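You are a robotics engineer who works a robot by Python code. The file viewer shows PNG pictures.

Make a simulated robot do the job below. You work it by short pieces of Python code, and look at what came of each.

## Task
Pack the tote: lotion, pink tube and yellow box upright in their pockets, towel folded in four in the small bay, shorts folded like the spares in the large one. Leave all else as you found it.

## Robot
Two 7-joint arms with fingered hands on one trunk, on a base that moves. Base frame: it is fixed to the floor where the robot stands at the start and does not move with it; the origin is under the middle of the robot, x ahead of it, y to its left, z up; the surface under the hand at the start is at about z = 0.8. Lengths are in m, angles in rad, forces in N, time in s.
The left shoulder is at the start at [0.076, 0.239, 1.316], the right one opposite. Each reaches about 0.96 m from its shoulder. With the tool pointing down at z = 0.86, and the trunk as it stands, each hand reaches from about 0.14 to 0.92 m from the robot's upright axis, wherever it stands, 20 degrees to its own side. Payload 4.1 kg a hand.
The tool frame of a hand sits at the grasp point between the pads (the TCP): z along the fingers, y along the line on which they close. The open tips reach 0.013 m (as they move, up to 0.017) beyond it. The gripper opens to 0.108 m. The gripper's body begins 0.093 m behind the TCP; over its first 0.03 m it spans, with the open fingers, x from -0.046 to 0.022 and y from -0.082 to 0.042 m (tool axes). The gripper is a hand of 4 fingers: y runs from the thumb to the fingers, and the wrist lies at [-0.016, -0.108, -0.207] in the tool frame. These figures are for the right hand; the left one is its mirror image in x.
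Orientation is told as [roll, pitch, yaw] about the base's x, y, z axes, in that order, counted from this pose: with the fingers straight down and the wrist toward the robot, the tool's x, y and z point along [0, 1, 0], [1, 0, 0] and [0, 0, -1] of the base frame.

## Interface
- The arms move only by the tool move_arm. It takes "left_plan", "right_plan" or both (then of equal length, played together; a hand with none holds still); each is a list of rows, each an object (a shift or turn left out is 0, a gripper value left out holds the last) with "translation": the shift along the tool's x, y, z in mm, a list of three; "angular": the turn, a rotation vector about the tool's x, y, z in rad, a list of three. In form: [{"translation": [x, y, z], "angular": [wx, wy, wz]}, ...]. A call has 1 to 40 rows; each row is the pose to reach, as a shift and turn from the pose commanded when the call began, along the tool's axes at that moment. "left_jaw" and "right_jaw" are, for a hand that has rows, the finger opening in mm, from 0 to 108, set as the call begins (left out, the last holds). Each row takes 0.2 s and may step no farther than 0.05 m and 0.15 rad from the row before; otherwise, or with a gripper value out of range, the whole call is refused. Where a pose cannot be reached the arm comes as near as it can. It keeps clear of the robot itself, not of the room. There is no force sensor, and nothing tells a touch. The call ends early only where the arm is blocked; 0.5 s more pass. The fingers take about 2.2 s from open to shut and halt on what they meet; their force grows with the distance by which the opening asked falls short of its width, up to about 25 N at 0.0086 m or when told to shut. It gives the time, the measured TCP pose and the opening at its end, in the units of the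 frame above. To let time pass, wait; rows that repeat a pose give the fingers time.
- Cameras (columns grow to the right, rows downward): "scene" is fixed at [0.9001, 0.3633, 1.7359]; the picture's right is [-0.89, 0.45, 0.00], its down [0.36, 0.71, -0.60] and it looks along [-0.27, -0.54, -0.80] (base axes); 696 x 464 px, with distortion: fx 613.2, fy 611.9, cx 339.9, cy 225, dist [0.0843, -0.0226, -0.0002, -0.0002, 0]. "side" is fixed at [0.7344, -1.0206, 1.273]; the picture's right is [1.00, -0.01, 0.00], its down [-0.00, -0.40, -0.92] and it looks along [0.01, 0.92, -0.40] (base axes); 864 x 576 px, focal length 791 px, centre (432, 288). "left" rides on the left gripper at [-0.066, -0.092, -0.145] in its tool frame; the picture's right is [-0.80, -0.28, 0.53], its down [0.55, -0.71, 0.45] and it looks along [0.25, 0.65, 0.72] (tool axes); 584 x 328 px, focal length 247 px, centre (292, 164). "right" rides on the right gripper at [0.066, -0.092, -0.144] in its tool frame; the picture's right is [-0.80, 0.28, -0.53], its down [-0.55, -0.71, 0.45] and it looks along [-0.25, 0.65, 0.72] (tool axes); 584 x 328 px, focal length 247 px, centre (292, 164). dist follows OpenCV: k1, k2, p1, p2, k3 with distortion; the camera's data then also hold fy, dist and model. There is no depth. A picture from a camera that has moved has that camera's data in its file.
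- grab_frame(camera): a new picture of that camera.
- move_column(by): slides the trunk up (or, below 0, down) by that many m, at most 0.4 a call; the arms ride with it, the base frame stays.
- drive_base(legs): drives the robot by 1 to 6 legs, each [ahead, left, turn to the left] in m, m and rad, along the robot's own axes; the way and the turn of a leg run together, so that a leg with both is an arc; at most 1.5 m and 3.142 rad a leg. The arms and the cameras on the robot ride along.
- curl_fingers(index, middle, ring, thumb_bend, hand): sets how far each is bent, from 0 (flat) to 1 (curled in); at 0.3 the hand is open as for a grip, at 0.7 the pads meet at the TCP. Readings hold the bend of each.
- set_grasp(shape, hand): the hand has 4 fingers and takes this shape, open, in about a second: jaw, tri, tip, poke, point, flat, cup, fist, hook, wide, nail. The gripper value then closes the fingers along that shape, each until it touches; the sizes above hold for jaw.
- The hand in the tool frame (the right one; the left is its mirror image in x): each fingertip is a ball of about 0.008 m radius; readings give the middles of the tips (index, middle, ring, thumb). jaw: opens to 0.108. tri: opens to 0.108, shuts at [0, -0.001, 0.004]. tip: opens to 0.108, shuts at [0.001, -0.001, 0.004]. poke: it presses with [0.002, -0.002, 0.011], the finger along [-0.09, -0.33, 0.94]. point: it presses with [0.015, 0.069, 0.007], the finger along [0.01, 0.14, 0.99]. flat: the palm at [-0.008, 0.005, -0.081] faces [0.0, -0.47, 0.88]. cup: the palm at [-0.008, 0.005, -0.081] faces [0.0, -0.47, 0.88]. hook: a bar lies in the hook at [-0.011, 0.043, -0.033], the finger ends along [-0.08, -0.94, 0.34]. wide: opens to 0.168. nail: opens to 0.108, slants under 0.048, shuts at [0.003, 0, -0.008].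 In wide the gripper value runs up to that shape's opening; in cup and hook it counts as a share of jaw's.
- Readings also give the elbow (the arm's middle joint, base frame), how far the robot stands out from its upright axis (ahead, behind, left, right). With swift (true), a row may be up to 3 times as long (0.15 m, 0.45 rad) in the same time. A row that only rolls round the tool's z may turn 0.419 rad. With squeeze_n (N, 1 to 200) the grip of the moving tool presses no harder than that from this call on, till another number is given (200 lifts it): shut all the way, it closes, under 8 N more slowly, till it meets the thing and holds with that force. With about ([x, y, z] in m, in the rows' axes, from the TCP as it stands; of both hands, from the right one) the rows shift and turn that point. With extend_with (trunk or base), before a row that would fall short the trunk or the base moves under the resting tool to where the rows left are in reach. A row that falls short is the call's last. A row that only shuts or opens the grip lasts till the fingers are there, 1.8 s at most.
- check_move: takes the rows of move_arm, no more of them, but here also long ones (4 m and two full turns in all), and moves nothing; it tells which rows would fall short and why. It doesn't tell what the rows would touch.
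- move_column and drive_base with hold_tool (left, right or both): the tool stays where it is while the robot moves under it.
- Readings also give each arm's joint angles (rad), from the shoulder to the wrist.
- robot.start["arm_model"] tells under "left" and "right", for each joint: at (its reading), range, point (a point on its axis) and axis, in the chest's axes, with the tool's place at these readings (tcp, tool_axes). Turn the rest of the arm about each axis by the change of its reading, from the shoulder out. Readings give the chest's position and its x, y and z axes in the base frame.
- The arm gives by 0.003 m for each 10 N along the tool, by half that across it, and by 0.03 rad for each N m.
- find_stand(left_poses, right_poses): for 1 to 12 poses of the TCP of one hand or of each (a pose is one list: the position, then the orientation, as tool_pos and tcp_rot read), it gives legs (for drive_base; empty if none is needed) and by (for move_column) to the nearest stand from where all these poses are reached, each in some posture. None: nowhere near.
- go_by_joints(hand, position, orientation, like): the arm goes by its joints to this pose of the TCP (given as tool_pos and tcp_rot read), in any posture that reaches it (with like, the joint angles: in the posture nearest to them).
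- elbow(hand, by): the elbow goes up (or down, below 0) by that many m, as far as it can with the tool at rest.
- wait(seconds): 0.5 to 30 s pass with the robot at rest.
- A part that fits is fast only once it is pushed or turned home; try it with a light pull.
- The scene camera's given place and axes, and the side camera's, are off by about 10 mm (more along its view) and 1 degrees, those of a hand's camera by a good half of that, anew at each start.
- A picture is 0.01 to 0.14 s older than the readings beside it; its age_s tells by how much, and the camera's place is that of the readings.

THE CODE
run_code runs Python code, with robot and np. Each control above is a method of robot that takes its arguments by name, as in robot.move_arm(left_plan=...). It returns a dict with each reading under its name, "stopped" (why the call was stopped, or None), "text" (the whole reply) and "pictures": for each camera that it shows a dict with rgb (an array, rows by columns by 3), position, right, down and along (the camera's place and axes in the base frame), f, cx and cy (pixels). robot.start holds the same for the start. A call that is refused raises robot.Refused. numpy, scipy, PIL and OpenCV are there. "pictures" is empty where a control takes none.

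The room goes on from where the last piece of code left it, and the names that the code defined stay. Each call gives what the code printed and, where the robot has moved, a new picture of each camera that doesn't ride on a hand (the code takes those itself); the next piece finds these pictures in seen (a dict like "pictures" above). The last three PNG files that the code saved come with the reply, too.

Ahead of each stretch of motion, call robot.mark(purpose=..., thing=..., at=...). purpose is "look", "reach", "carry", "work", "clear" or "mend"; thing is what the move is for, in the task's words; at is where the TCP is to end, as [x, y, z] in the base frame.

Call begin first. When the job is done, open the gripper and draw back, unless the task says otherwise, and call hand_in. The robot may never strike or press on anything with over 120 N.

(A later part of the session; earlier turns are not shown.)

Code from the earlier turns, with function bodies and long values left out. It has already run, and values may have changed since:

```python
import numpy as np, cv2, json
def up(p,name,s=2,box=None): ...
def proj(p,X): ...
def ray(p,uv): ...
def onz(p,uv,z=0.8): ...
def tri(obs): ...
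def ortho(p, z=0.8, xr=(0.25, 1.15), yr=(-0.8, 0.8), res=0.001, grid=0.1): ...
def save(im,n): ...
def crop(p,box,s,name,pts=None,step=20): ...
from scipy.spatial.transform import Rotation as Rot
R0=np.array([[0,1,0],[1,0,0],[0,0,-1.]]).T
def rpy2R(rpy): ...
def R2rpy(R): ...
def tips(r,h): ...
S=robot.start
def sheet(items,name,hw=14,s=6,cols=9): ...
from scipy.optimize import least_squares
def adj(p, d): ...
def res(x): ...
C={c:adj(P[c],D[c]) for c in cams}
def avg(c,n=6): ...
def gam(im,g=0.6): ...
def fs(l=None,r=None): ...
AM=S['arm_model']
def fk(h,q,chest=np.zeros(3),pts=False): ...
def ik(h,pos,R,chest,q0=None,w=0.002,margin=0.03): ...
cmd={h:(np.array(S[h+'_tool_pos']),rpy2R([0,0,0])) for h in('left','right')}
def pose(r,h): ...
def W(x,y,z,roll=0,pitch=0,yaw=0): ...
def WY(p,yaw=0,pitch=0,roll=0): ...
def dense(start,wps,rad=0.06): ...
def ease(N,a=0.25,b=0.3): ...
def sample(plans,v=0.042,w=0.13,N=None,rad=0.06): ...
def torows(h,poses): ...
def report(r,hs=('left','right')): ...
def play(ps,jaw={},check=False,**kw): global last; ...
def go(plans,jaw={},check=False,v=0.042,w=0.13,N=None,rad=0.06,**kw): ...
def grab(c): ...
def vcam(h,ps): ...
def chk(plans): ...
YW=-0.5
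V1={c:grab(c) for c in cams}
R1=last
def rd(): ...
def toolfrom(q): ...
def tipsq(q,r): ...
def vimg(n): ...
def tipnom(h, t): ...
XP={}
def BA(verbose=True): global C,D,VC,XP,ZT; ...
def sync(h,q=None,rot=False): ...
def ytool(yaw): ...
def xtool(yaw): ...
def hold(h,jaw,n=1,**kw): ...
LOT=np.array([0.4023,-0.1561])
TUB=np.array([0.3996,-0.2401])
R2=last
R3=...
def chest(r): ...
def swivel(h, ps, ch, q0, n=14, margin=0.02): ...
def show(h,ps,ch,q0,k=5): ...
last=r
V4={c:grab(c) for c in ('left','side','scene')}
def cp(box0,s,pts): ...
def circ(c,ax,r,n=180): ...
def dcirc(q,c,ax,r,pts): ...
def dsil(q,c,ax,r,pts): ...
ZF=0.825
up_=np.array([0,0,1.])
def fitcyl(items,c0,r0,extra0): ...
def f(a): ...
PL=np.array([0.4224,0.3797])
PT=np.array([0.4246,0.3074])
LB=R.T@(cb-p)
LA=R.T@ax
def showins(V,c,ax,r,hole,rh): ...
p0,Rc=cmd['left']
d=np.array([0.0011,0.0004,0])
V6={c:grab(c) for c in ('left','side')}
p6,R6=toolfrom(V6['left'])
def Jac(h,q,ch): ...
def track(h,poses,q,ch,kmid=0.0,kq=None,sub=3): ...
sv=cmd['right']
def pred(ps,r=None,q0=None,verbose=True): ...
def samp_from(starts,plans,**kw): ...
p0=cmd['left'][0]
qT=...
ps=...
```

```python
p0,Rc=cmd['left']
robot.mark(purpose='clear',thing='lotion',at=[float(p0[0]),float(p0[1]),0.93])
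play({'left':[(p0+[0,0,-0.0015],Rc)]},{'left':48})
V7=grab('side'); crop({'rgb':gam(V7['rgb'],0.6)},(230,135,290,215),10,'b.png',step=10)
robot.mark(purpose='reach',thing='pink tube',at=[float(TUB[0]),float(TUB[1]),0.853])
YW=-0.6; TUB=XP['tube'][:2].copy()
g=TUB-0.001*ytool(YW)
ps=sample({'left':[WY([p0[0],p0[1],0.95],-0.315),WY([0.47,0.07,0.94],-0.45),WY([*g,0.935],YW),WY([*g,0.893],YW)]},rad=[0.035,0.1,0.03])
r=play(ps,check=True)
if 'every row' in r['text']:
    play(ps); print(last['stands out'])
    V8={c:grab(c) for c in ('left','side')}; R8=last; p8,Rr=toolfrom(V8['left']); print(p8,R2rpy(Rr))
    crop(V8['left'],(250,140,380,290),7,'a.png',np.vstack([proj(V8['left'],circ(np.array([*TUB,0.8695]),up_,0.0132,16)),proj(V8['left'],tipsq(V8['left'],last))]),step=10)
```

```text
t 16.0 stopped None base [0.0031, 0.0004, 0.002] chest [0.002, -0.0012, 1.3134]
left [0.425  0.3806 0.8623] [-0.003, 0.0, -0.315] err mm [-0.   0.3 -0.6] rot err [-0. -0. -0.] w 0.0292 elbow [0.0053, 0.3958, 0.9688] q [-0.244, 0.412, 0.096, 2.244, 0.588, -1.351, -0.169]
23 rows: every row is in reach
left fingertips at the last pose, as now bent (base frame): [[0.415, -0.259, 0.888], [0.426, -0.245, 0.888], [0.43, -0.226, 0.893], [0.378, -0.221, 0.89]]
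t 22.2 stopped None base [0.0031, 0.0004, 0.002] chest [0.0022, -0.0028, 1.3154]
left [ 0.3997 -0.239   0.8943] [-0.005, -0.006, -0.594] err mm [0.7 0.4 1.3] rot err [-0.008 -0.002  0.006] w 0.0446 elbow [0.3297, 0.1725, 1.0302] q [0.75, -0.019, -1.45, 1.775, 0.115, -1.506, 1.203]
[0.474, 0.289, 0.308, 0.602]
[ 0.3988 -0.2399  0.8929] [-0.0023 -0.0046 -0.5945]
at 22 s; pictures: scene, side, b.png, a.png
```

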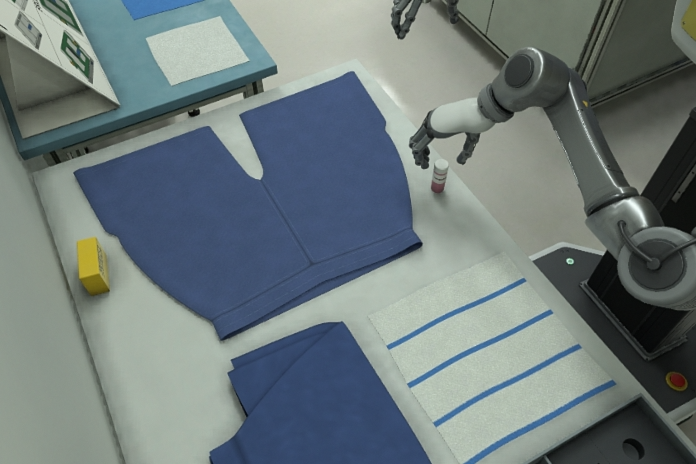

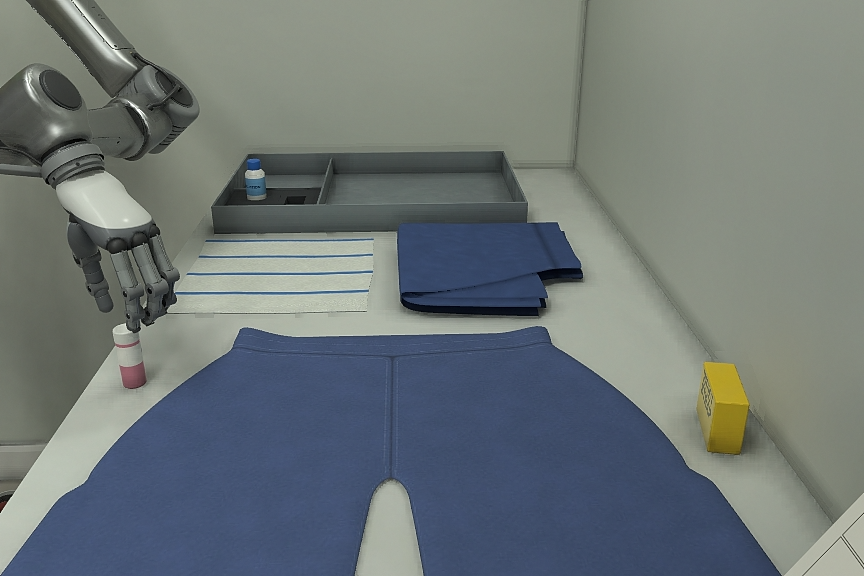

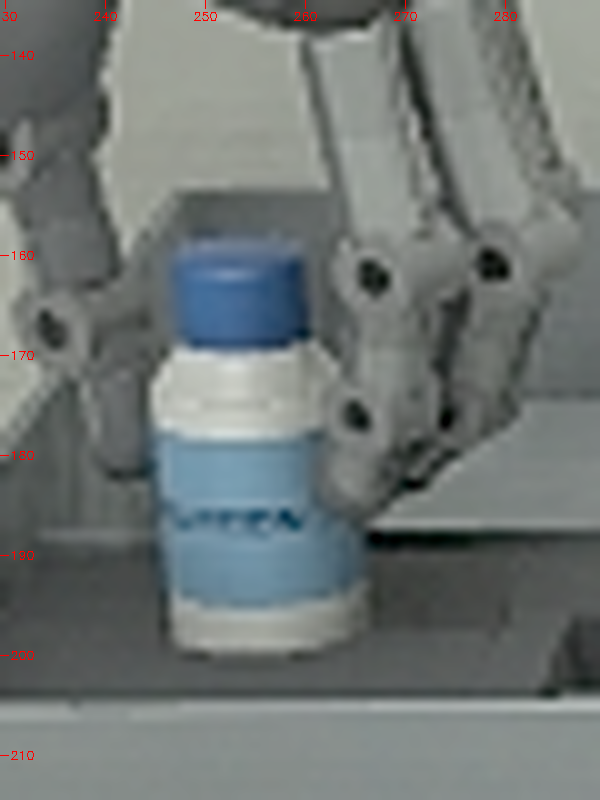

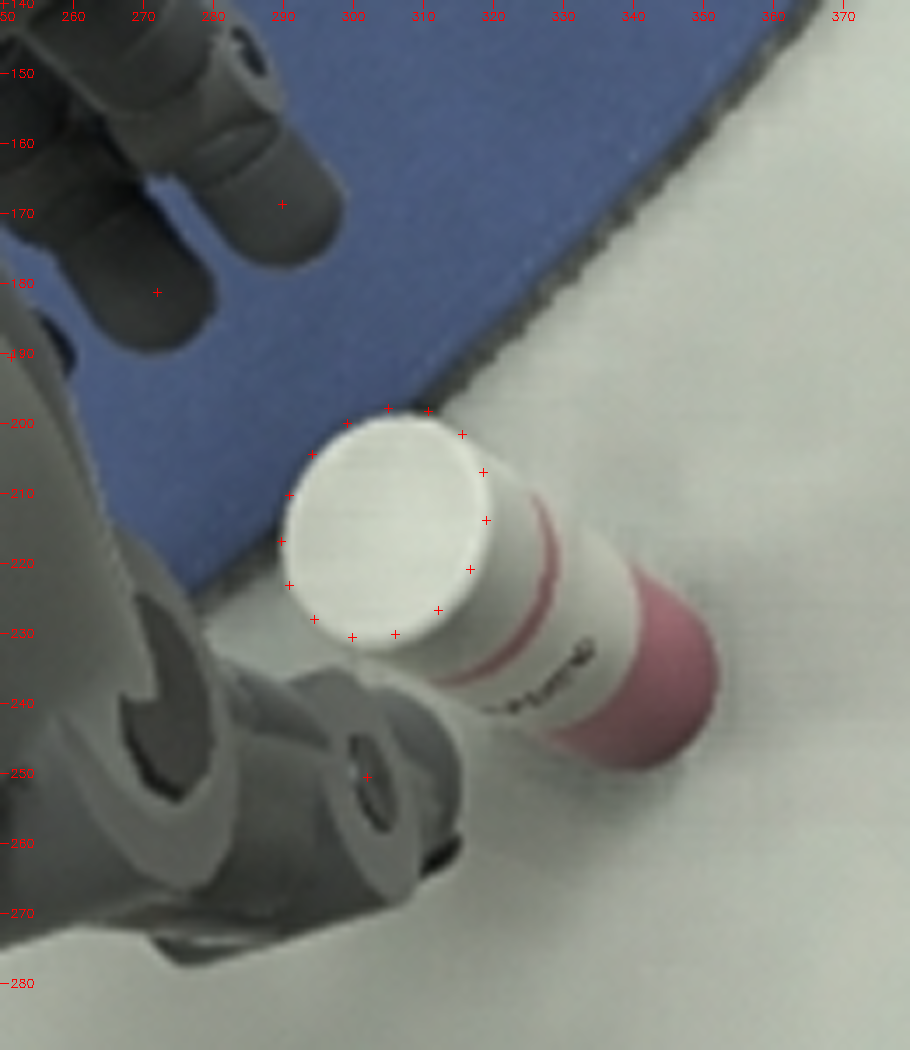

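```python
tb=onz(V8['left'],(304.7,215.3),0.8695); print(tb)
sync('left',V8['left'])
g=tb[:2]-0.0003*ytool(YW)-0.0003*xtool(YW)
go({'left':[WY([*g,0.855],YW)]},jaw={'left':42},N=3)
hold('left',18,squeeze_n=10); print(last['left_fingertips'])
V9={c:grab(c) for c in ('left','side')}
crop(V9['left'],(250,140,380,290),6,'a.png',step=10); crop(V9['side'],(80,280,180,400),7,'b.png',step=10)
p0=cmd['left'][0]
for xm in(0.5,0.56):
  for yp in(0,0.3,0.5):
    ps=sample({'left':[WY([p0[0],p0[1],0.915],YW),WY([xm,0.05,0.92],(yp+YW)/2),WY([*PT,0.925],yp),WY([*PT,0.89],yp)]})
    print(xm,yp,end=' '); pred(ps)
```

```text
[ 0.3985 -0.2392  0.8695]
t 23.0 stopped None base [0.0031, 0.0004, 0.002] chest [0.0022, -0.0027, 1.3154]
left [ 0.3994 -0.2382  0.8568] [0.0, 0.0, -0.597] err mm [1.3 1.1 1.8] rot err [0.    0.    0.003] w 0.0411 elbow [0.318, 0.1758, 1.0221] q [0.712, -0.016, -1.489, 1.696, 0.075, -1.421, 1.211]
t 24.5 stopped None base [0.0031, 0.0004, 0.002] chest [0.0022, -0.0027, 1.3154]
left [ 0.3995 -0.2382  0.8572] [-0.001, -0.002, -0.597] err mm [1.4 1.1 2.2] rot err [-0.002 -0.001  0.003] w 0.0223 elbow [0.3178, 0.175, 1.0226] q [0.712, -0.016, -1.487, 1.698, 0.075, -1.421, 1.211]
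[[-0.009, 0.0179, 0.0042], [0.0098, 0.0168, 0.0045], [0.0277, 0.0129, 0.0003], [0.0005, -0.018, 0.0023]]
0.5 0 left 20 rows; elbow min [0.1101 0.17   1.0252] max [0.3346 0.5875 1.1634] end [0.1101 0.5851 1.1558] margin [1.23 0.38 1.09 0.06 2.69 0.42 1.66] err 0.0
0.5 0.3 left 20 rows; elbow min [0.1123 0.17   1.0252] max [0.3328 0.5619 1.1137] end [0.1123 0.5599 1.1102] margin [1.22 0.38 1.09 0.06 2.73 0.37 1.49] err 0.0
0.5 0.5 left 20 rows; elbow min [0.1157 0.17   1.0224] max [0.3328 0.5382 1.0807] end [0.1157 0.5368 1.0784] margin [1.23 0.38 1.09 0.08 2.73 0.25 1.4 ] err 0.0
0.56 0 left 21 rows; elbow min [0.1049 0.17   1.0252] max [0.3408 0.5851 1.1567] end [0.1049 0.5825 1.1491] margin [1.21 0.38 1.09 0.08 2.6  0.45 1.69] err 0.0
0.56 0.3 left 21 rows; elbow min [0.1084 0.17   1.0252] max [0.3371 0.5591 1.1088] end [0.1084 0.5571 1.1052] margin [1.21 0.38 1.09 0.07 2.67 0.42 1.51] err 0.0
0.56 0.5 left 22 rows; elbow min [0.113 0.17  1.025] max [0.3352 0.5357 1.077 ] end [0.113  0.5343 1.0748] margin [1.22 0.38 1.09 0.09 2.7  0.27 1.41] err 0.0
at 25 s; pictures: scene, side, a.png, b.png
```

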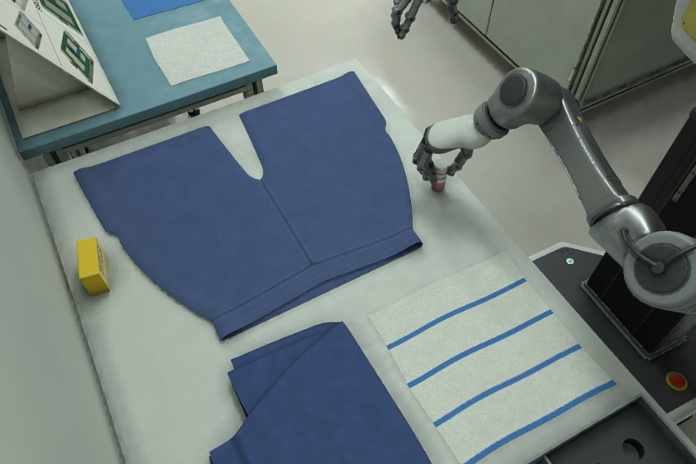

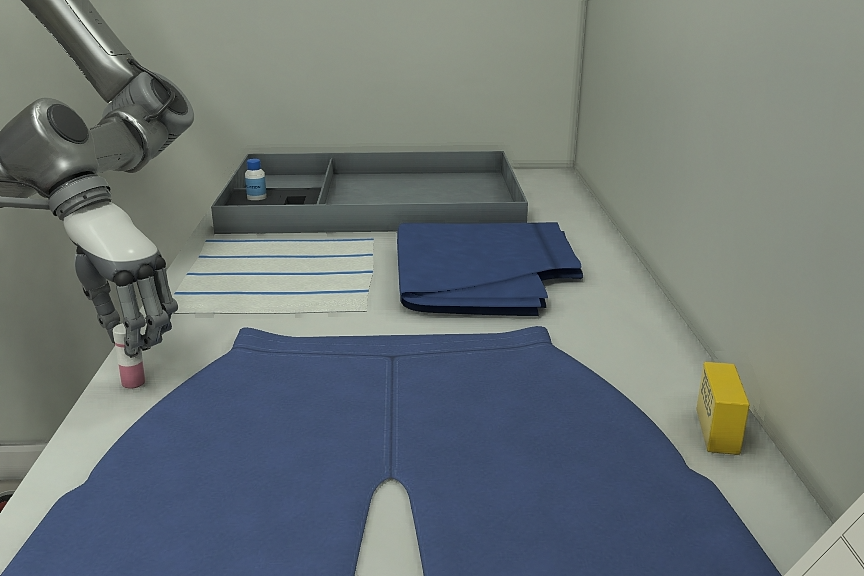

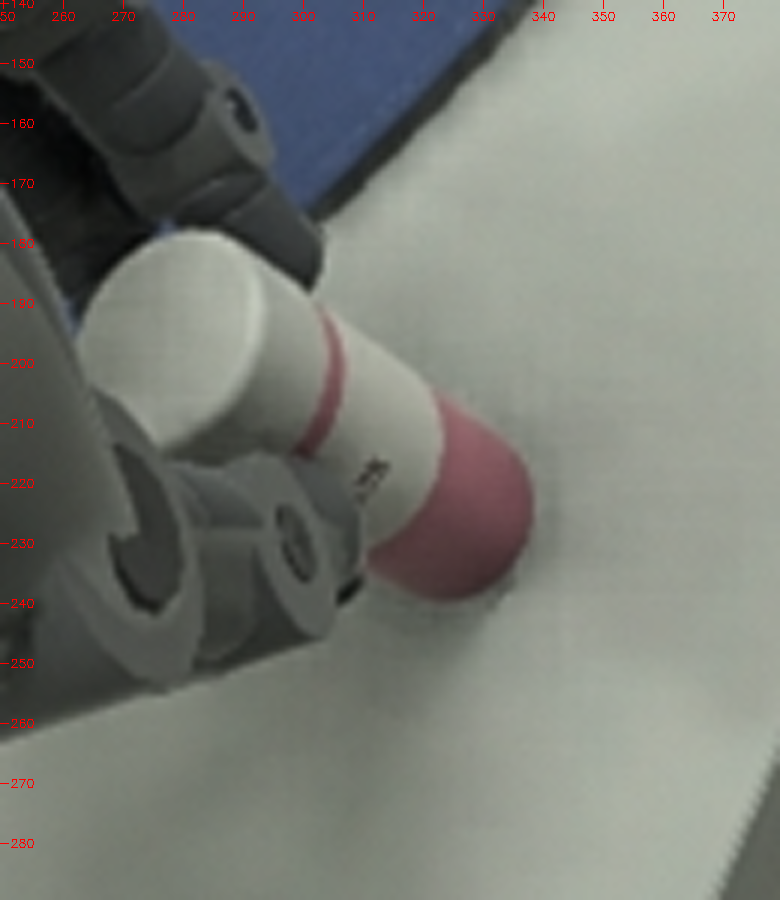

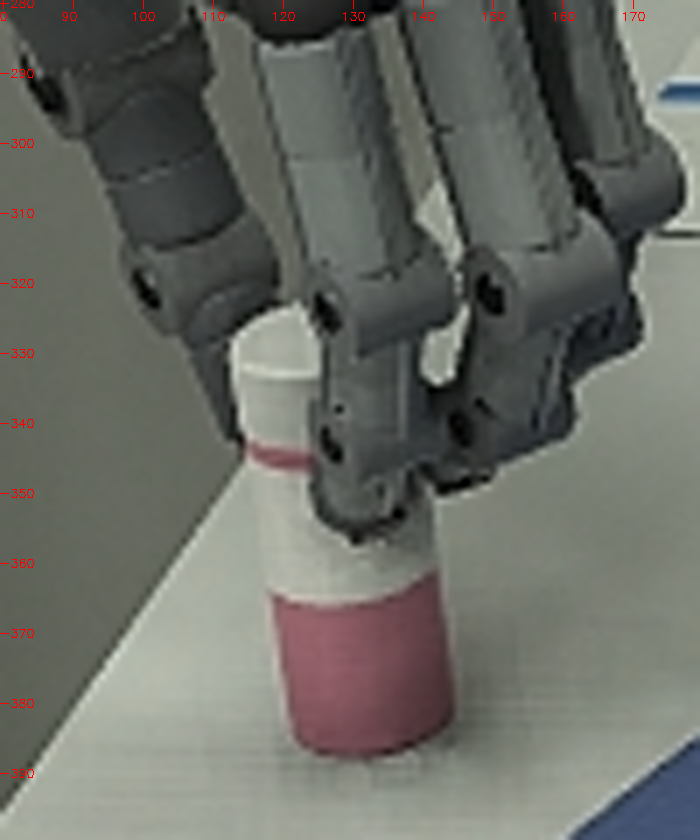

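```python
res_=[]
for xm in(0.45,0.55,0.62):
  for ym in(-0.1,0.1):
   for yawm in(-0.7,-0.3,0.2):
    for zm in (0.89,0.97):
      ps=sample({'left':[WY([p0[0],p0[1],0.90],YW),WY([xm,ym,zm],yawm),WY([*PT,0.925],0.2),WY([*PT,0.89],0.2)]})
      o=pred(ps,verbose=False)['left']; res_.append((round(max(a[1][1] for a in o),3),xm,ym,yawm,zm,len(o)))
print(sorted(res_)[:6],sorted(res_)[-1])
for yend in(0.05,0.1,0.15,0.2):
    ps=sample({'left':[WY([p0[0],p0[1],0.915],YW),WY([0.45,yend,0.925],-0.1)]}); pred(ps)
```

```text
[(np.float64(0.553), 0.62, -0.1, 0.2, 0.97, 25), (np.float64(0.555), 0.45, -0.1, 0.2, 0.97, 23), (np.float64(0.555), 0.55, -0.1, 0.2, 0.97, 24), (np.float64(0.556), 0.62, 0.1, 0.2, 0.97, 24), (np.float64(0.558), 0.55, 0.1, 0.2, 0.97, 22), (np.float64(0.561), 0.62, -0.1, -0.3, 0.97, 24)] (np.float64(0.582), 0.45, 0.1, -0.7, 0.89, 22)
left 11 rows; elbow min [0.2758 0.1698 1.0167] max [0.3312 0.3906 1.0307] end [0.2758 0.3906 1.0257] margin [1.66 0.38 1.09 0.22 2.74 0.26 1.67] err 0.0
left 12 rows; elbow min [0.2549 0.1698 1.0183] max [0.3314 0.4411 1.0438] end [0.2549 0.4411 1.0438] margin [1.62 0.38 1.09 0.15 2.74 0.3  1.69] err 0.0
left 14 rows; elbow min [0.2296 0.1699 1.0196] max [0.3328 0.4894 1.0702] end [0.2296 0.4894 1.0702] margin [1.57 0.38 1.09 0.1  2.73 0.32 1.7 ] err 0.0
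left 15 rows; elbow min [0.2012 0.1699 1.0204] max [0.3327 0.5329 1.105 ] end [0.2012 0.5329 1.105 ] margin [1.51 0.38 1.09 0.08 2.73 0.34 1.71] err 0.0
at 25 s; pictures: none, as the robot has not moved
```

```python
robot.mark(purpose='carry',thing='pink tube',at=[float(PT[0]),float(PT[1]),0.861])
ps=sample({'left':[WY([p0[0],p0[1],0.92],YW),WY([0.44,0.18,0.925],-0.05)]},rad=0.05); pred(ps)
r=play(ps,check=True)
if 'every row' in r['text']:
    play(ps); print(last['stands out'])
    if not last['stopped']:
        r=robot.elbow(hand='left',by=-(last['left_elbow'][2]-0.965)); last=r; report(r,('left',))
        ps=sample({'left':[WY([*PT,0.925],0.0),WY([*PT,0.897],0.0)]},rad=0.03); o=pred(ps)
        if max(a[1][1] for a in o['left'])<0.53:
            play(ps); print(last['stands out'])
            V10={c:grab(c) for c in ('left','side','scene')}; R10=last
            crop({'rgb':gam(V10['left']['rgb'],0.7)},(250,160,370,270),10,'a.png',step=10); crop({'rgb':gam(V10['side']['rgb'],0.7)},(225,135,290,215),12,'b.png',step=10)
```

```text
left 15 rows; elbow min [0.2073 0.1697 1.0181] max [0.3329 0.5118 1.0816] end [0.2073 0.5118 1.0816] margin [1.51 0.38 1.09 0.07 2.73 0.3  1.67] err 0.0
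15 rows: every row is in reach
left fingertips at the last pose, as now bent (base frame): [[0.458, 0.172, 0.921], [0.458, 0.191, 0.921], [0.455, 0.208, 0.925], [0.423, 0.182, 0.923]]
t 28.1 stopped None base [0.0031, 0.0004, 0.002] chest [0.0008, -0.0016, 1.3139]
left [0.4399 0.1814 0.9258] [0.0, -0.005, -0.046] err mm [-0.1  1.4  0.8] rot err [-0.    -0.005  0.004] w 0.0222 elbow [0.2083, 0.515, 1.0804] q [0.361, 0.904, -1.103, 2.456, 0.063, -1.538, 1.34]
[0.5, 0.289, 0.589, 0.602]
t 29.4 stopped None base [0.0031, 0.0004, 0.002] chest [0.0003, -0.0019, 1.3142]
left [0.4406 0.1811 0.9257] [-0.002, -0.003, -0.047] err mm [0.6 1.1 0.7] rot err [-0.002 -0.003  0.003] w 0.0222 elbow [0.1126, 0.4012, 0.9692] q [0.044, 0.49, -0.675, 2.419, -0.038, -1.644, 0.778]
left 5 rows; elbow min [0.0268 0.4146 0.9745] max [0.1018 0.4782 1.0157] end [0.0268 0.4749 1.0139] margin [0.97 0.93 1.93 0.06 2.69 0.39 2.23] err 0.0
t 30.9 stopped None base [0.0031, 0.0004, 0.002] chest [0.0, -0.0007, 1.3143]
left [0.4257 0.3097 0.8968] [0.004, 0.002, 0.004] err mm [ 1.1  2.3 -0.2] rot err [0.004 0.002 0.004] w 0.0222 elbow [0.0299, 0.4721, 1.0112] q [-0.19, 0.689, -0.386, 2.395, 0.15, -1.358, 0.696]
[0.485, 0.289, 0.552, 0.602]
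at 31 s; pictures: scene, side, a.png, b.png
```

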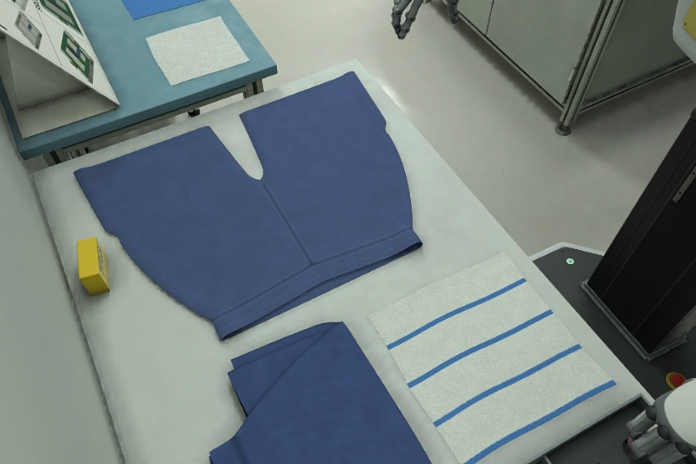

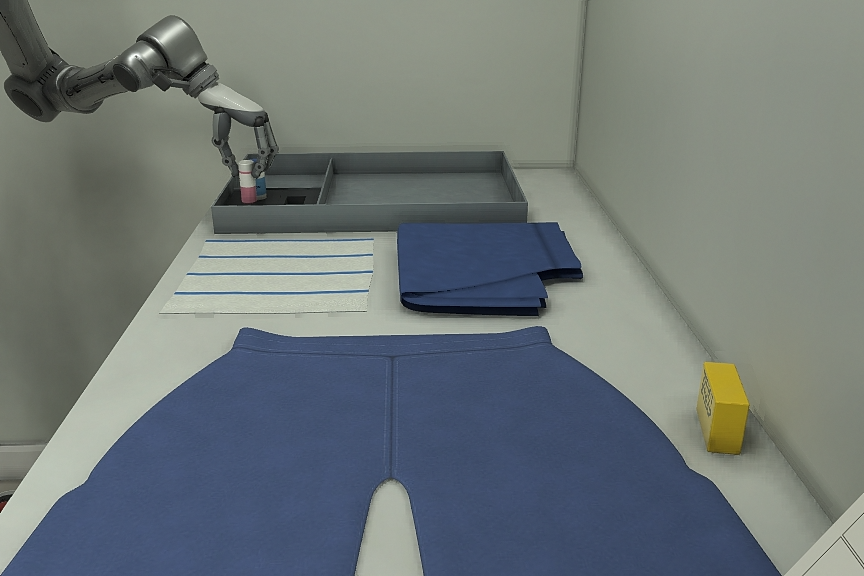

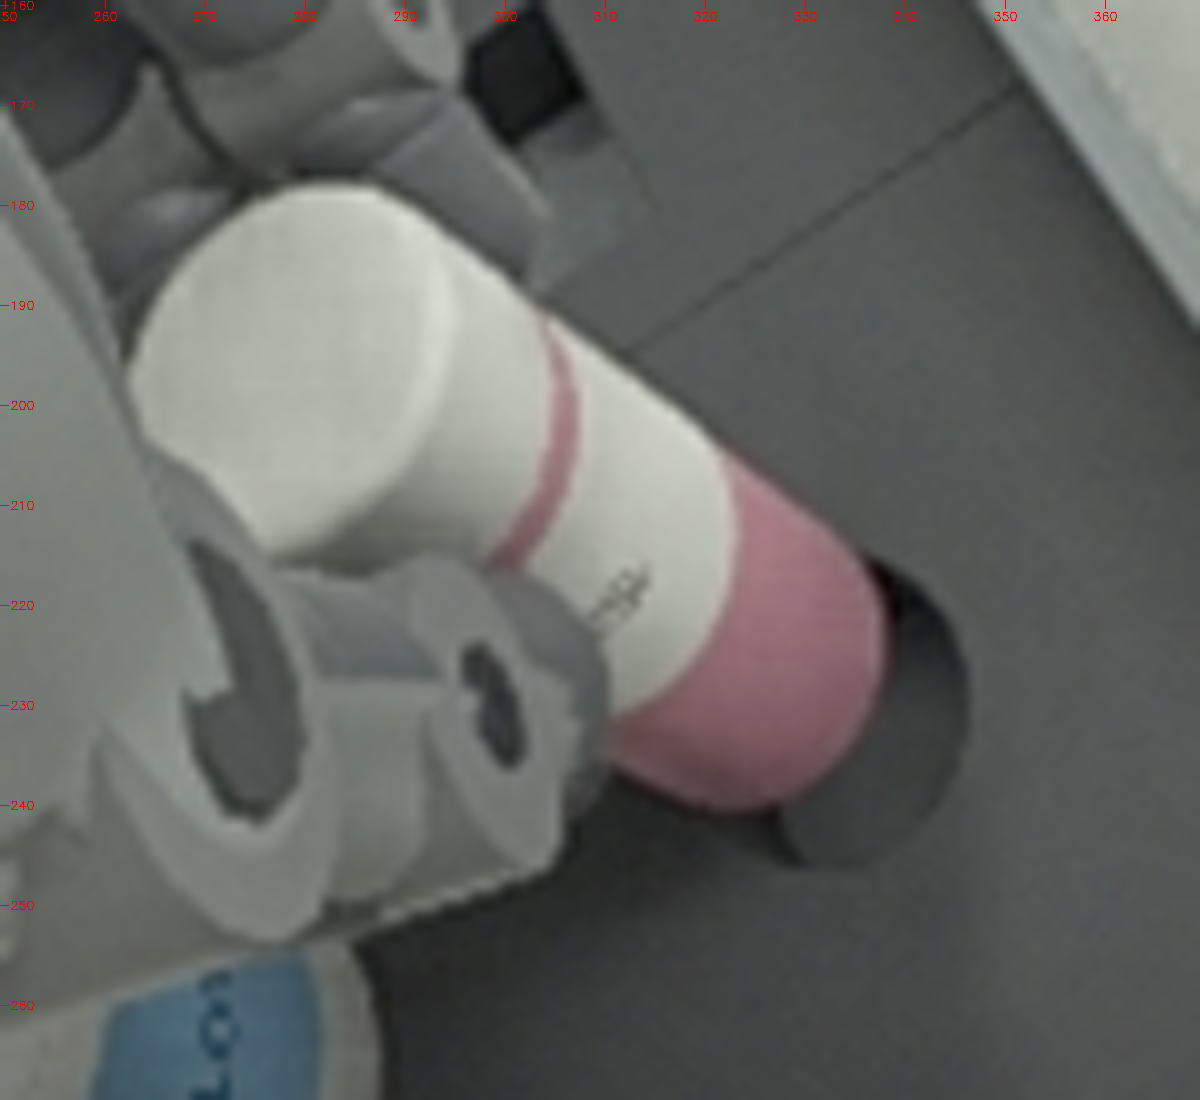

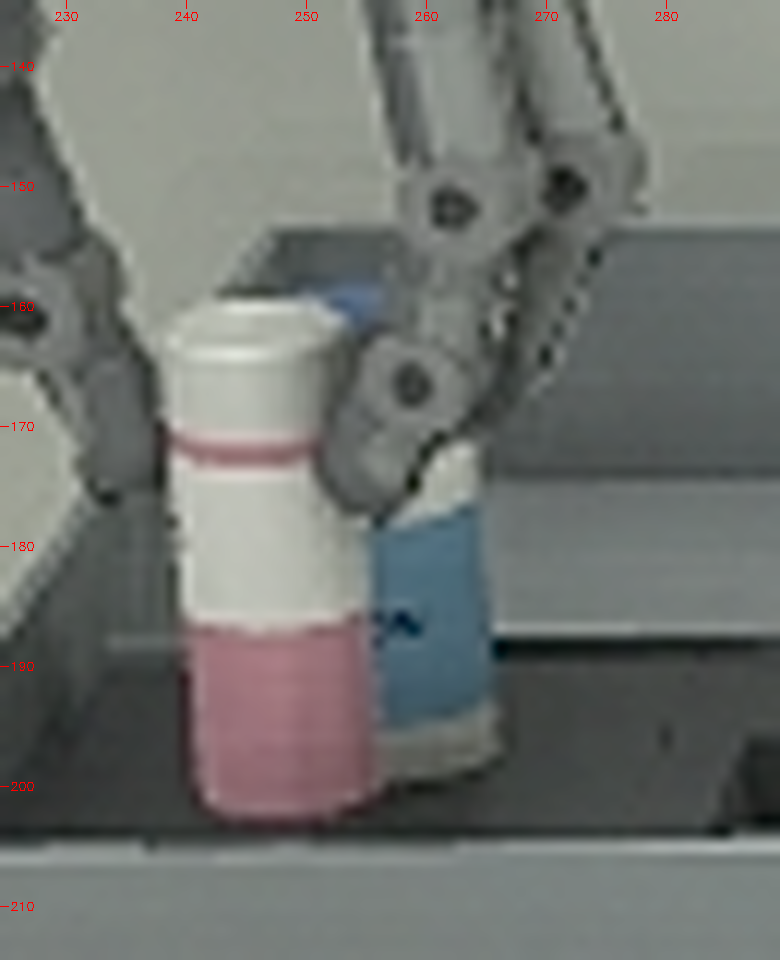

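```python
q=V10['left']; qs=V10['side']; b=(250,160); sb=(225,135)
hp=cp(b,10,[(875,555),(940,605),(969,700),(945,800),(890,855),(820,868),(770,858)])
s=least_squares(lambda a:dcirc(q,np.array([a[0],a[1],ZF]),up_,0.0144,hp),PT,x_scale=0.001); print('hole',s.x,np.round(s.fun,1)); H=s.x
def f(a):
    c=a[:3]; ax=np.array([a[3],a[4],1]); ax/=np.linalg.norm(ax); r,s1=a[5:7]; o=[]
    o+=dcirc(q,c+0.001*ax,ax,r-0.0003,cp(b,10,[(889,630),(862,735),(800,797),(735,814),(670,797)]))
    o+=dsil(q,c,ax,r,cp(b,10,[(820,520),(725,447),(550,312),(440,222),(630,775)]))
    o+=dcirc(q,c+s1*ax,ax,r,cp(b,10,[(738,530),(708,640),(625,715)]))
    o+=dcirc(q,c+0.0692*ax,ax,r-0.0004,cp(b,10,[(340,182),(200,250),(130,375)]))
    o+=dsil(qs,c,ax,r,cp(sb,12,[(163,350),(186,630),(198,770),(372,620),(382,760)]))
    o+=dcirc(qs,c+0.001*ax,ax,r-0.0003,cp(sb,12,[(280,825)]))
    o+=dcirc(qs,c+s1*ax,ax,r,cp(sb,12,[(270,632)]))
    o+=list(proj(qs,c+0.0697*ax)[0]-cp(sb,12,[(253,327)])[0])
    return o
s=least_squares(f,[0.424,0.308,0.841,0,0,0.0134,0.028],x_scale=0.001); print(s.x,np.round(s.fun,1))
cb=s.x[:3]; ax=np.array([s.x[3],s.x[4],1]); ax/=np.linalg.norm(ax)
p,R=toolfrom(q); LB=R.T@(cb-p); LA=R.T@ax; print(p,LB,LA,'shift',H-cb[:2])
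```

```text
hole [0.4244 0.3067] [-0.1  0.2  0.4 -0.2 -0.4  0.2  0.3]
[ 0.4246  0.3065  0.8402  0.0333 -0.0067  0.0136  0.0289] [-0.3 -0.1 -0.1 -0.  -0.1 -0.2 -0.2 -0.1  0.3 -0.4  0.1 -0.1 -0.2 -0.1  0.  -0.2 -0.1 -0.4 -0.6 -0.   0.1 -0.5  0.3  0.4  0.4]
[0.4266 0.3075 0.895 ] [-0.0013 -0.002   0.0547] [-0.0011  0.0328 -0.9995] shift [-0.0002  0.0002]
at 31 s; pictures: none, as the robot has not moved
```

```python
def rot_to(a,b_):
    v=np.cross(a,b_); return Rot.from_rotvec(v/np.linalg.norm(v)*np.arcsin(np.linalg.norm(v))).as_matrix()
sync('left',q); p0,Rc=cmd['left']
dR=rot_to(ax,up_); foot=np.array([*H,0.8285])
tgt=foot-dR@(cb-p0)
go({'left':[(tgt,dR@Rc)]},N=3)
V11={c:grab(c) for c in ('left','side')}; p5,R5=toolfrom(V11['left']); print(p5,R2rpy(R5),'bottom',p5+R5@LB,R5@LA)
showins(V11,p5+R5@LB,R5@LA,0.0136,H,0.0144)
```

```text
t 32.8 stopped None base [0.0031, 0.0004, 0.002] chest [-0.0003, -0.0005, 1.3143]
left [0.4223 0.3087 0.8857] [-0.003, -0.036, 0.001] err mm [-2.3  0.6  2.4] rot err [ 0.004 -0.003  0.001] w 0.0222 elbow [0.0091, 0.4664, 1.0097] q [-0.236, 0.668, -0.387, 2.372, 0.098, -1.272, 0.686]
[0.423  0.3084 0.884 ] [-0.0022 -0.0355  0.0038] bottom [0.423  0.307  0.8292] [-0.0026  0.0011  1.    ]
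at 33 s; pictures: scene, side, a.png, b.png
```

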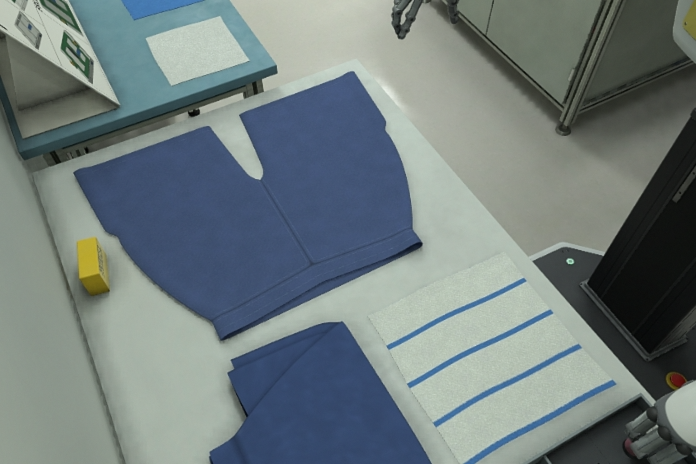

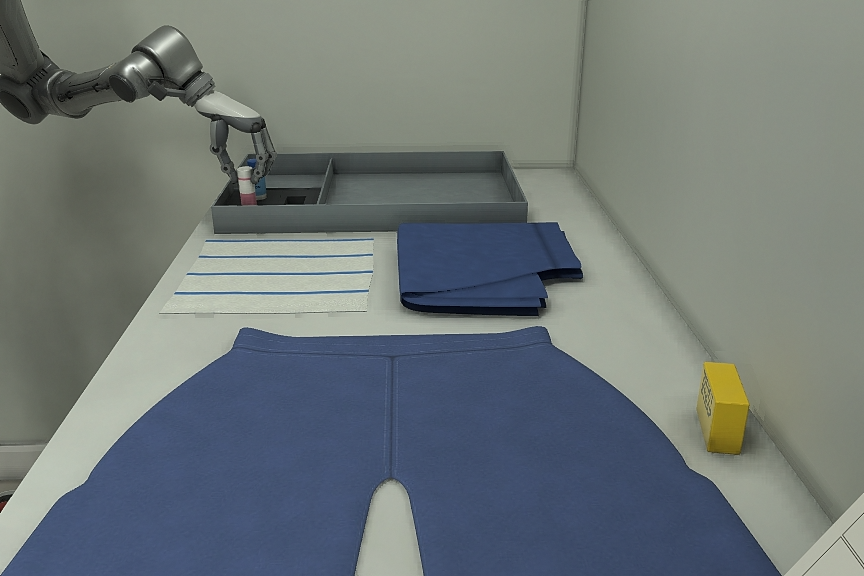

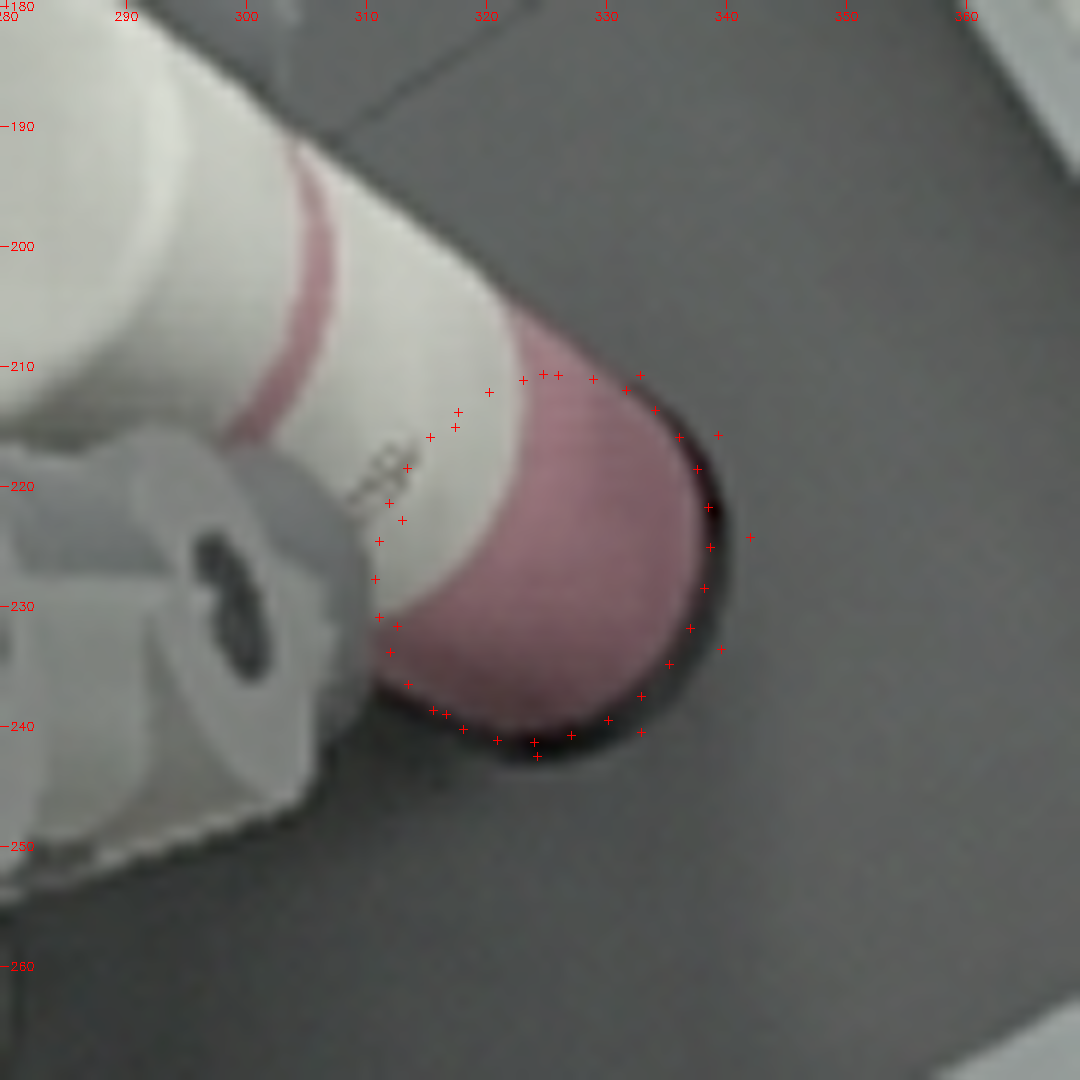

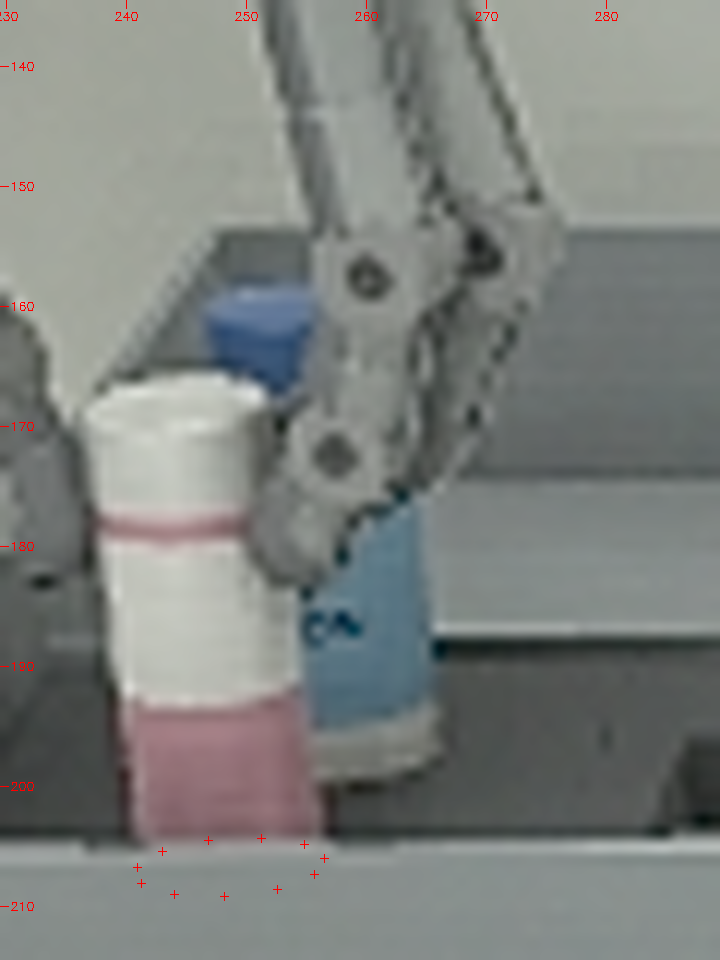

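```python
p0,Rc=cmd['left']; d=np.array([0.0,0.0004,0])
play({'left':[(p0+d+[0,0,-z],Rc) for z in (0.002,0.007,0.013,0.019,0.0235)]})
V12={c:grab(c) for c in ('left','side')}; p6,R6=toolfrom(V12['left']); print(p6,R2rpy(R6),'bottom',p6+R6@LB,last['left_fingertips'])
showins(V12,p6+R6@LB,R6@LA,0.0136,H,0.0144)
```

```text
t 34.3 stopped None base [0.0031, 0.0004, 0.002] chest [-0.0004, -0.0006, 1.3142]
left [0.4234 0.3103 0.8633] [-0.003, -0.036, 0.001] err mm [-1.2  1.8  3.5] rot err [ 0.004 -0.003  0.001] w 0.0223 elbow [-0.0005, 0.4664, 1.0096] q [-0.251, 0.66, -0.408, 2.313, 0.068, -1.203, 0.689]
[0.424  0.3091 0.8612] [-0.0016 -0.0356  0.004 ] bottom [0.424  0.3077 0.8064] [[-0.0089, 0.0169, 0.0044], [0.0083, 0.0155, 0.0031], [0.0277, 0.0129, 0.0003], [0.0005, -0.018, 0.0023]]
at 34 s; pictures: scene, side, a.png, b.png
```

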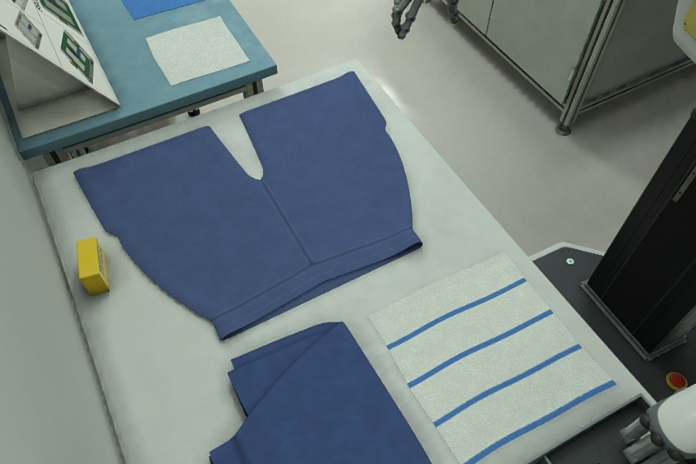

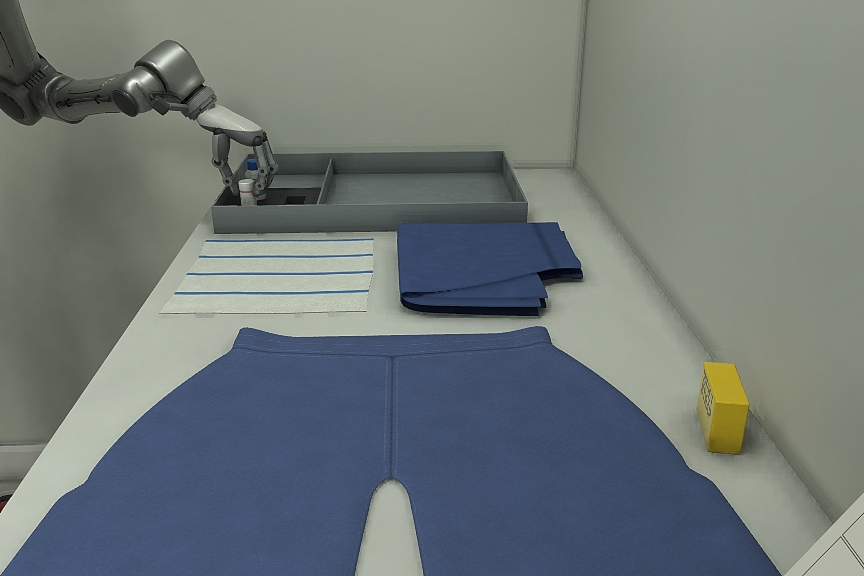

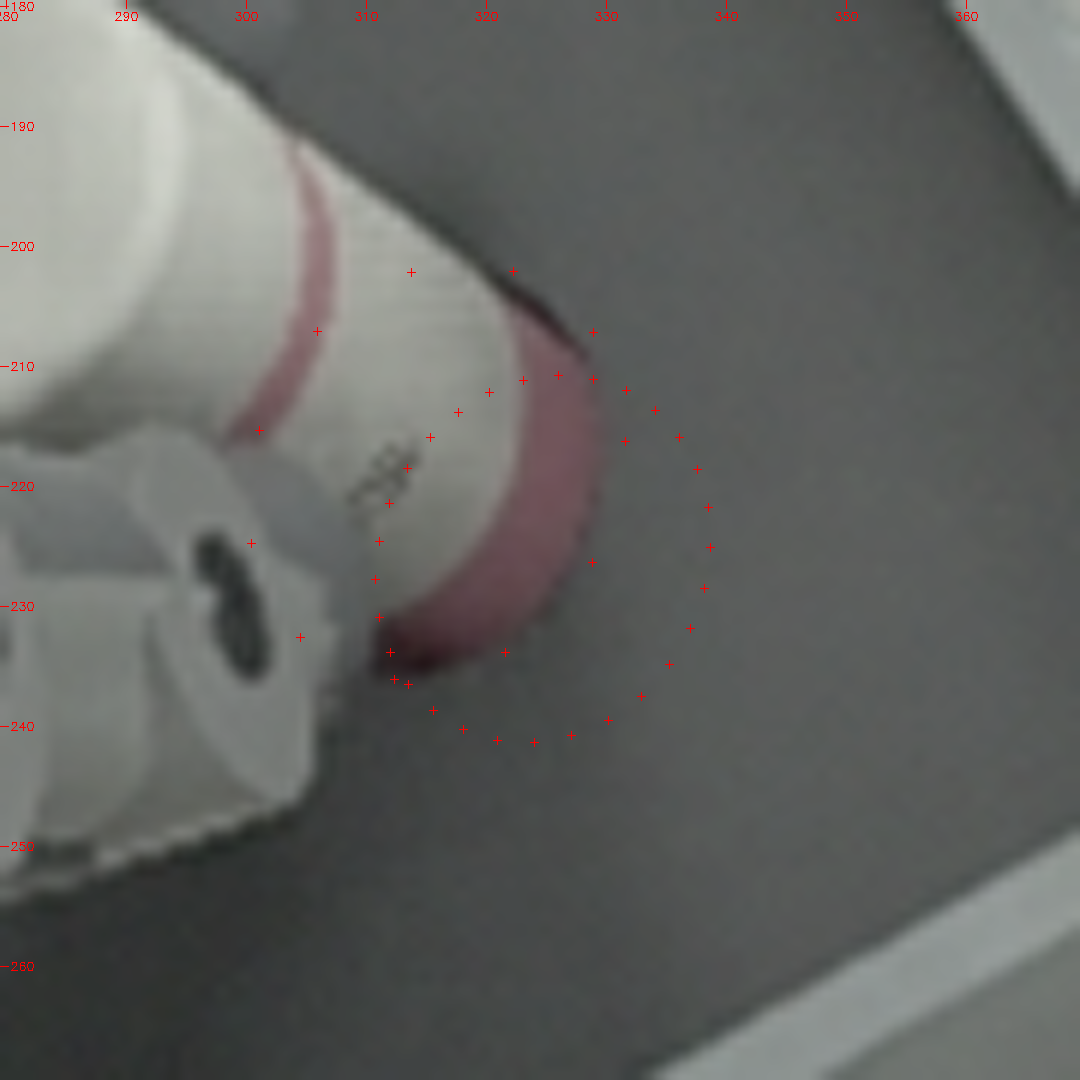

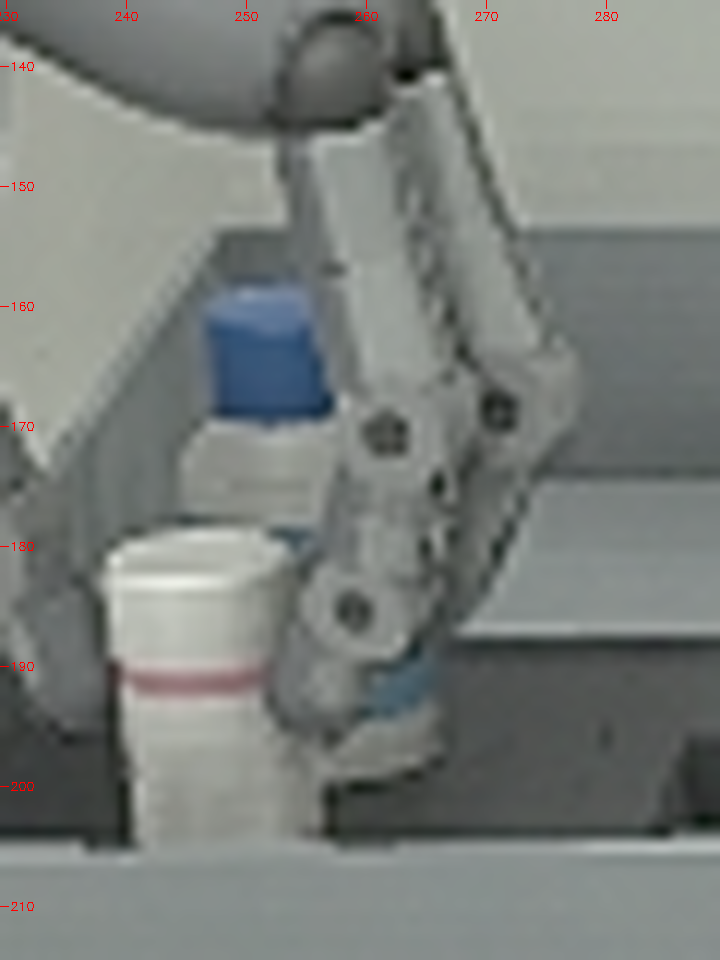

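```python
for z in (0.25,0.3): print(z,'base right',onz(V1['scene'],(565,243),z),'left',onz(V1['scene'],(667,414),z),'corner L4',onz(V4['left'],(1380/2.5,690/2.5),z),onz(V4['left'],(1459/2.5,605/2.5),z),onz(V4['left'],(1405/2.5,819/2.5),z))
print('wall back',[onz(C['scene'],u,0.80) for u in [(34,176),(75,310),(122,460)]])
def Rz(a): return Rot.from_euler('z',a).as_matrix()
def Ry(a): return Rot.from_euler('y',a).as_matrix()
def Rx(a): return Rot.from_euler('x',a).as_matrix()
BOX=np.mean([XP[k] for k in('bx_t_nl','bx_t_fl','bx_t_nr','bx_t_fr')],0); BY=-0.172; TILT=0.42
def Rbox(yaw,tilt=None): return Rz(yaw)@Ry(-(TILT if tilt is None else tilt))@Rz(np.pi/2)@R0
PB=np.array([0.4962,0.3440])
print(BOX)
qr=np.array(last['right_joint angles']); ch0=chest(last)
pre=(np.array([0.60,-0.22,0.95]),Rbox(-0.45))
ps=sample({'right':[pre]}); o=pred(ps); q1=o['right'][-1][0]
for bx,by in((0.18,-0.15),(0.22,-0.15),(0.25,-0.15),(0.25,-0.1)):
    sh=np.array([bx,by,0]); print(bx,by)
    ps=samp_from({'right':pre},{'right':[(BOX+[-0.02,0,0.08]-sh,Rbox(BY)),(BOX+[0,0,-0.012]-sh,Rbox(BY))]}); o=pred(ps,q0={'right':q1}); q2=o['right'][-1][0]; print(q2)
    back=(np.array([0.62,-0.05,0.95]),Rbox(-0.1))
    ps=samp_from({'right':ps['right'][-1]},{'right':[(BOX+[-0.02,0,0.08]-sh,Rbox(BY)),back,(np.array([*PB,0.93]),Rbox(0.03)),(np.array([*PB,0.85]),Rbox(0.03))]}); o=pred(ps,q0={'right':q2}); print(o['right'][-1][0])
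p0=cmd['left'][0]
for park in (W(0.24,0.50,0.96,yaw=0.3),W(0.27,0.53,0.95,yaw=0.3),W(0.27,0.53,0.95,yaw=0.6)):
    ps=sample({'left':[(p0+[0,0,0.09],cmd['left'][1]),park]}); pred(ps)
```

```text
0.25 base right [-0.1139 -0.2548  0.25  ] left [-0.0065  0.2429  0.25  ] corner L4 [0.2672 0.1253 0.25  ] [0.2683 0.0222 0.25  ] [0.2059 0.2049 0.25  ]
0.3 base right [-0.0795 -0.2339  0.3   ] left [0.0243 0.2471 0.3   ] corner L4 [0.2702 0.1364 0.3   ] [0.2712 0.0396 0.3   ] [0.2126 0.2112 0.3   ]
wall back [array([ 1.09  , -0.6247,  0.8   ]), array([ 1.0861, -0.2896,  0.8   ]), array([ 1.0783, -0.012 ,  0.8   ])]
[ 1.0338 -0.3398  0.858 ]
right 15 rows; elbow min [-0.1778 -0.4957  1.0298] max [ 0.2184 -0.4382  1.0875] end [ 0.2184 -0.468   1.0446] margin [0.39 0.99 2.06 0.06 2.14 0.81 2.6 ] err 0.0
0.18 -0.15
right 10 rows; elbow min [ 0.2315 -0.4645  1.0489] max [ 0.4472 -0.046   1.3336] end [ 0.4244 -0.046   1.3336] margin [1.33 0.25 1.92 0.   0.87 0.85 0.23] err 0.5686
[ 1.6345 -0.155  -0.3685  0.0349  1.9931 -0.9744 -2.7695]
right 25 rows; elbow min [-0.2208 -0.586   1.1633] max [ 0.0564 -0.0128  1.2241] end [-0.2208 -0.0128  1.1633] margin [0. 0. 0. 0. 0. 0. 0.] err 1.3798
[-1.1519 -0.4014 -2.5656  0.0349 -2.8623 -2.0071  3.002 ]
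0.22 -0.15
right 9 rows; elbow min [ 0.2318 -0.4646  1.0491] max [ 0.3941 -0.3284  1.1167] end [ 0.3941 -0.3284  1.1167] margin [1.53 0.82 1.93 0.47 1.57 0.85 1.65] err 0.0
[ 0.8781  0.4191 -0.6304  0.8737  1.2881 -0.8709 -1.3533]
right 24 rows; elbow min [ 0.2921 -0.4001  1.0271] max [ 0.3902 -0.0769  1.1172] end [ 0.2921 -0.0769  1.042 ] margin [1.76 0.12 1.39 0.59 1.6  0.79 1.71] err 0.0
[ 0.7263 -0.2838 -1.1734  1.1564  0.3095 -0.8963 -0.2692]
0.25 -0.15
right 8 rows; elbow min [ 0.2327 -0.4646  1.0497] max [ 0.3658 -0.3608  1.1015] end [ 0.3658 -0.3608  1.0942] margin [1.53 0.88 1.92 0.47 1.66 0.85 1.8 ] err 0.0
[ 0.7743  0.4836 -0.6438  1.1032  1.2023 -0.8779 -1.2068]
right 24 rows; elbow min [ 0.2912 -0.4077  1.0259] max [ 0.3634 -0.0765  1.1017] end [ 0.2912 -0.0765  1.0416] margin [1.76 0.12 1.4  0.58 1.68 0.79 1.84] err 0.0
[ 0.7231 -0.2858 -1.1693  1.1558  0.3072 -0.8977 -0.2741]
0.25 -0.1
right 8 rows; elbow min [ 0.2309 -0.4678  1.0514] max [ 0.3615 -0.3818  1.1097] end [ 0.3615 -0.3818  1.1015] margin [1.53 0.94 1.96 0.47 1.57 0.86 1.68] err 0.0
[ 0.7659  0.5397 -0.6049  1.0685  1.2913 -0.9035 -1.3184]
right 25 rows; elbow min [ 0.2921 -0.4291  1.0269] max [ 0.3582 -0.0769  1.1106] end [ 0.2921 -0.0769  1.042 ] margin [1.76 0.12 1.39 0.58 1.59 0.79 1.73] err 0.0
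[ 0.7263 -0.2838 -1.1734  1.1564  0.3095 -0.8963 -0.2692]
left 11 rows; elbow min [-0.2087  0.4666  1.0091] max [0.0191 0.51   1.1845] end [-0.2087  0.4866  1.1845] margin [0.16 1.07 2.16 0.   2.42 0.61 2.26] err 0.0438
left 11 rows; elbow min [-0.1789  0.4666  1.0091] max [0.0196 0.5155 1.1616] end [-0.1789  0.5017  1.1616] margin [0.28 1.07 2.16 0.   2.33 0.62 2.26] err 0.0165
left 11 rows; elbow min [-0.165   0.4667  1.0092] max [0.019  0.4995 1.11  ] end [-0.165   0.4763  1.11  ] margin [0.39 1.07 2.16 0.   2.54 0.58 2.13] err 0.0203
at 34 s; pictures: none, as the robot has not moved
```

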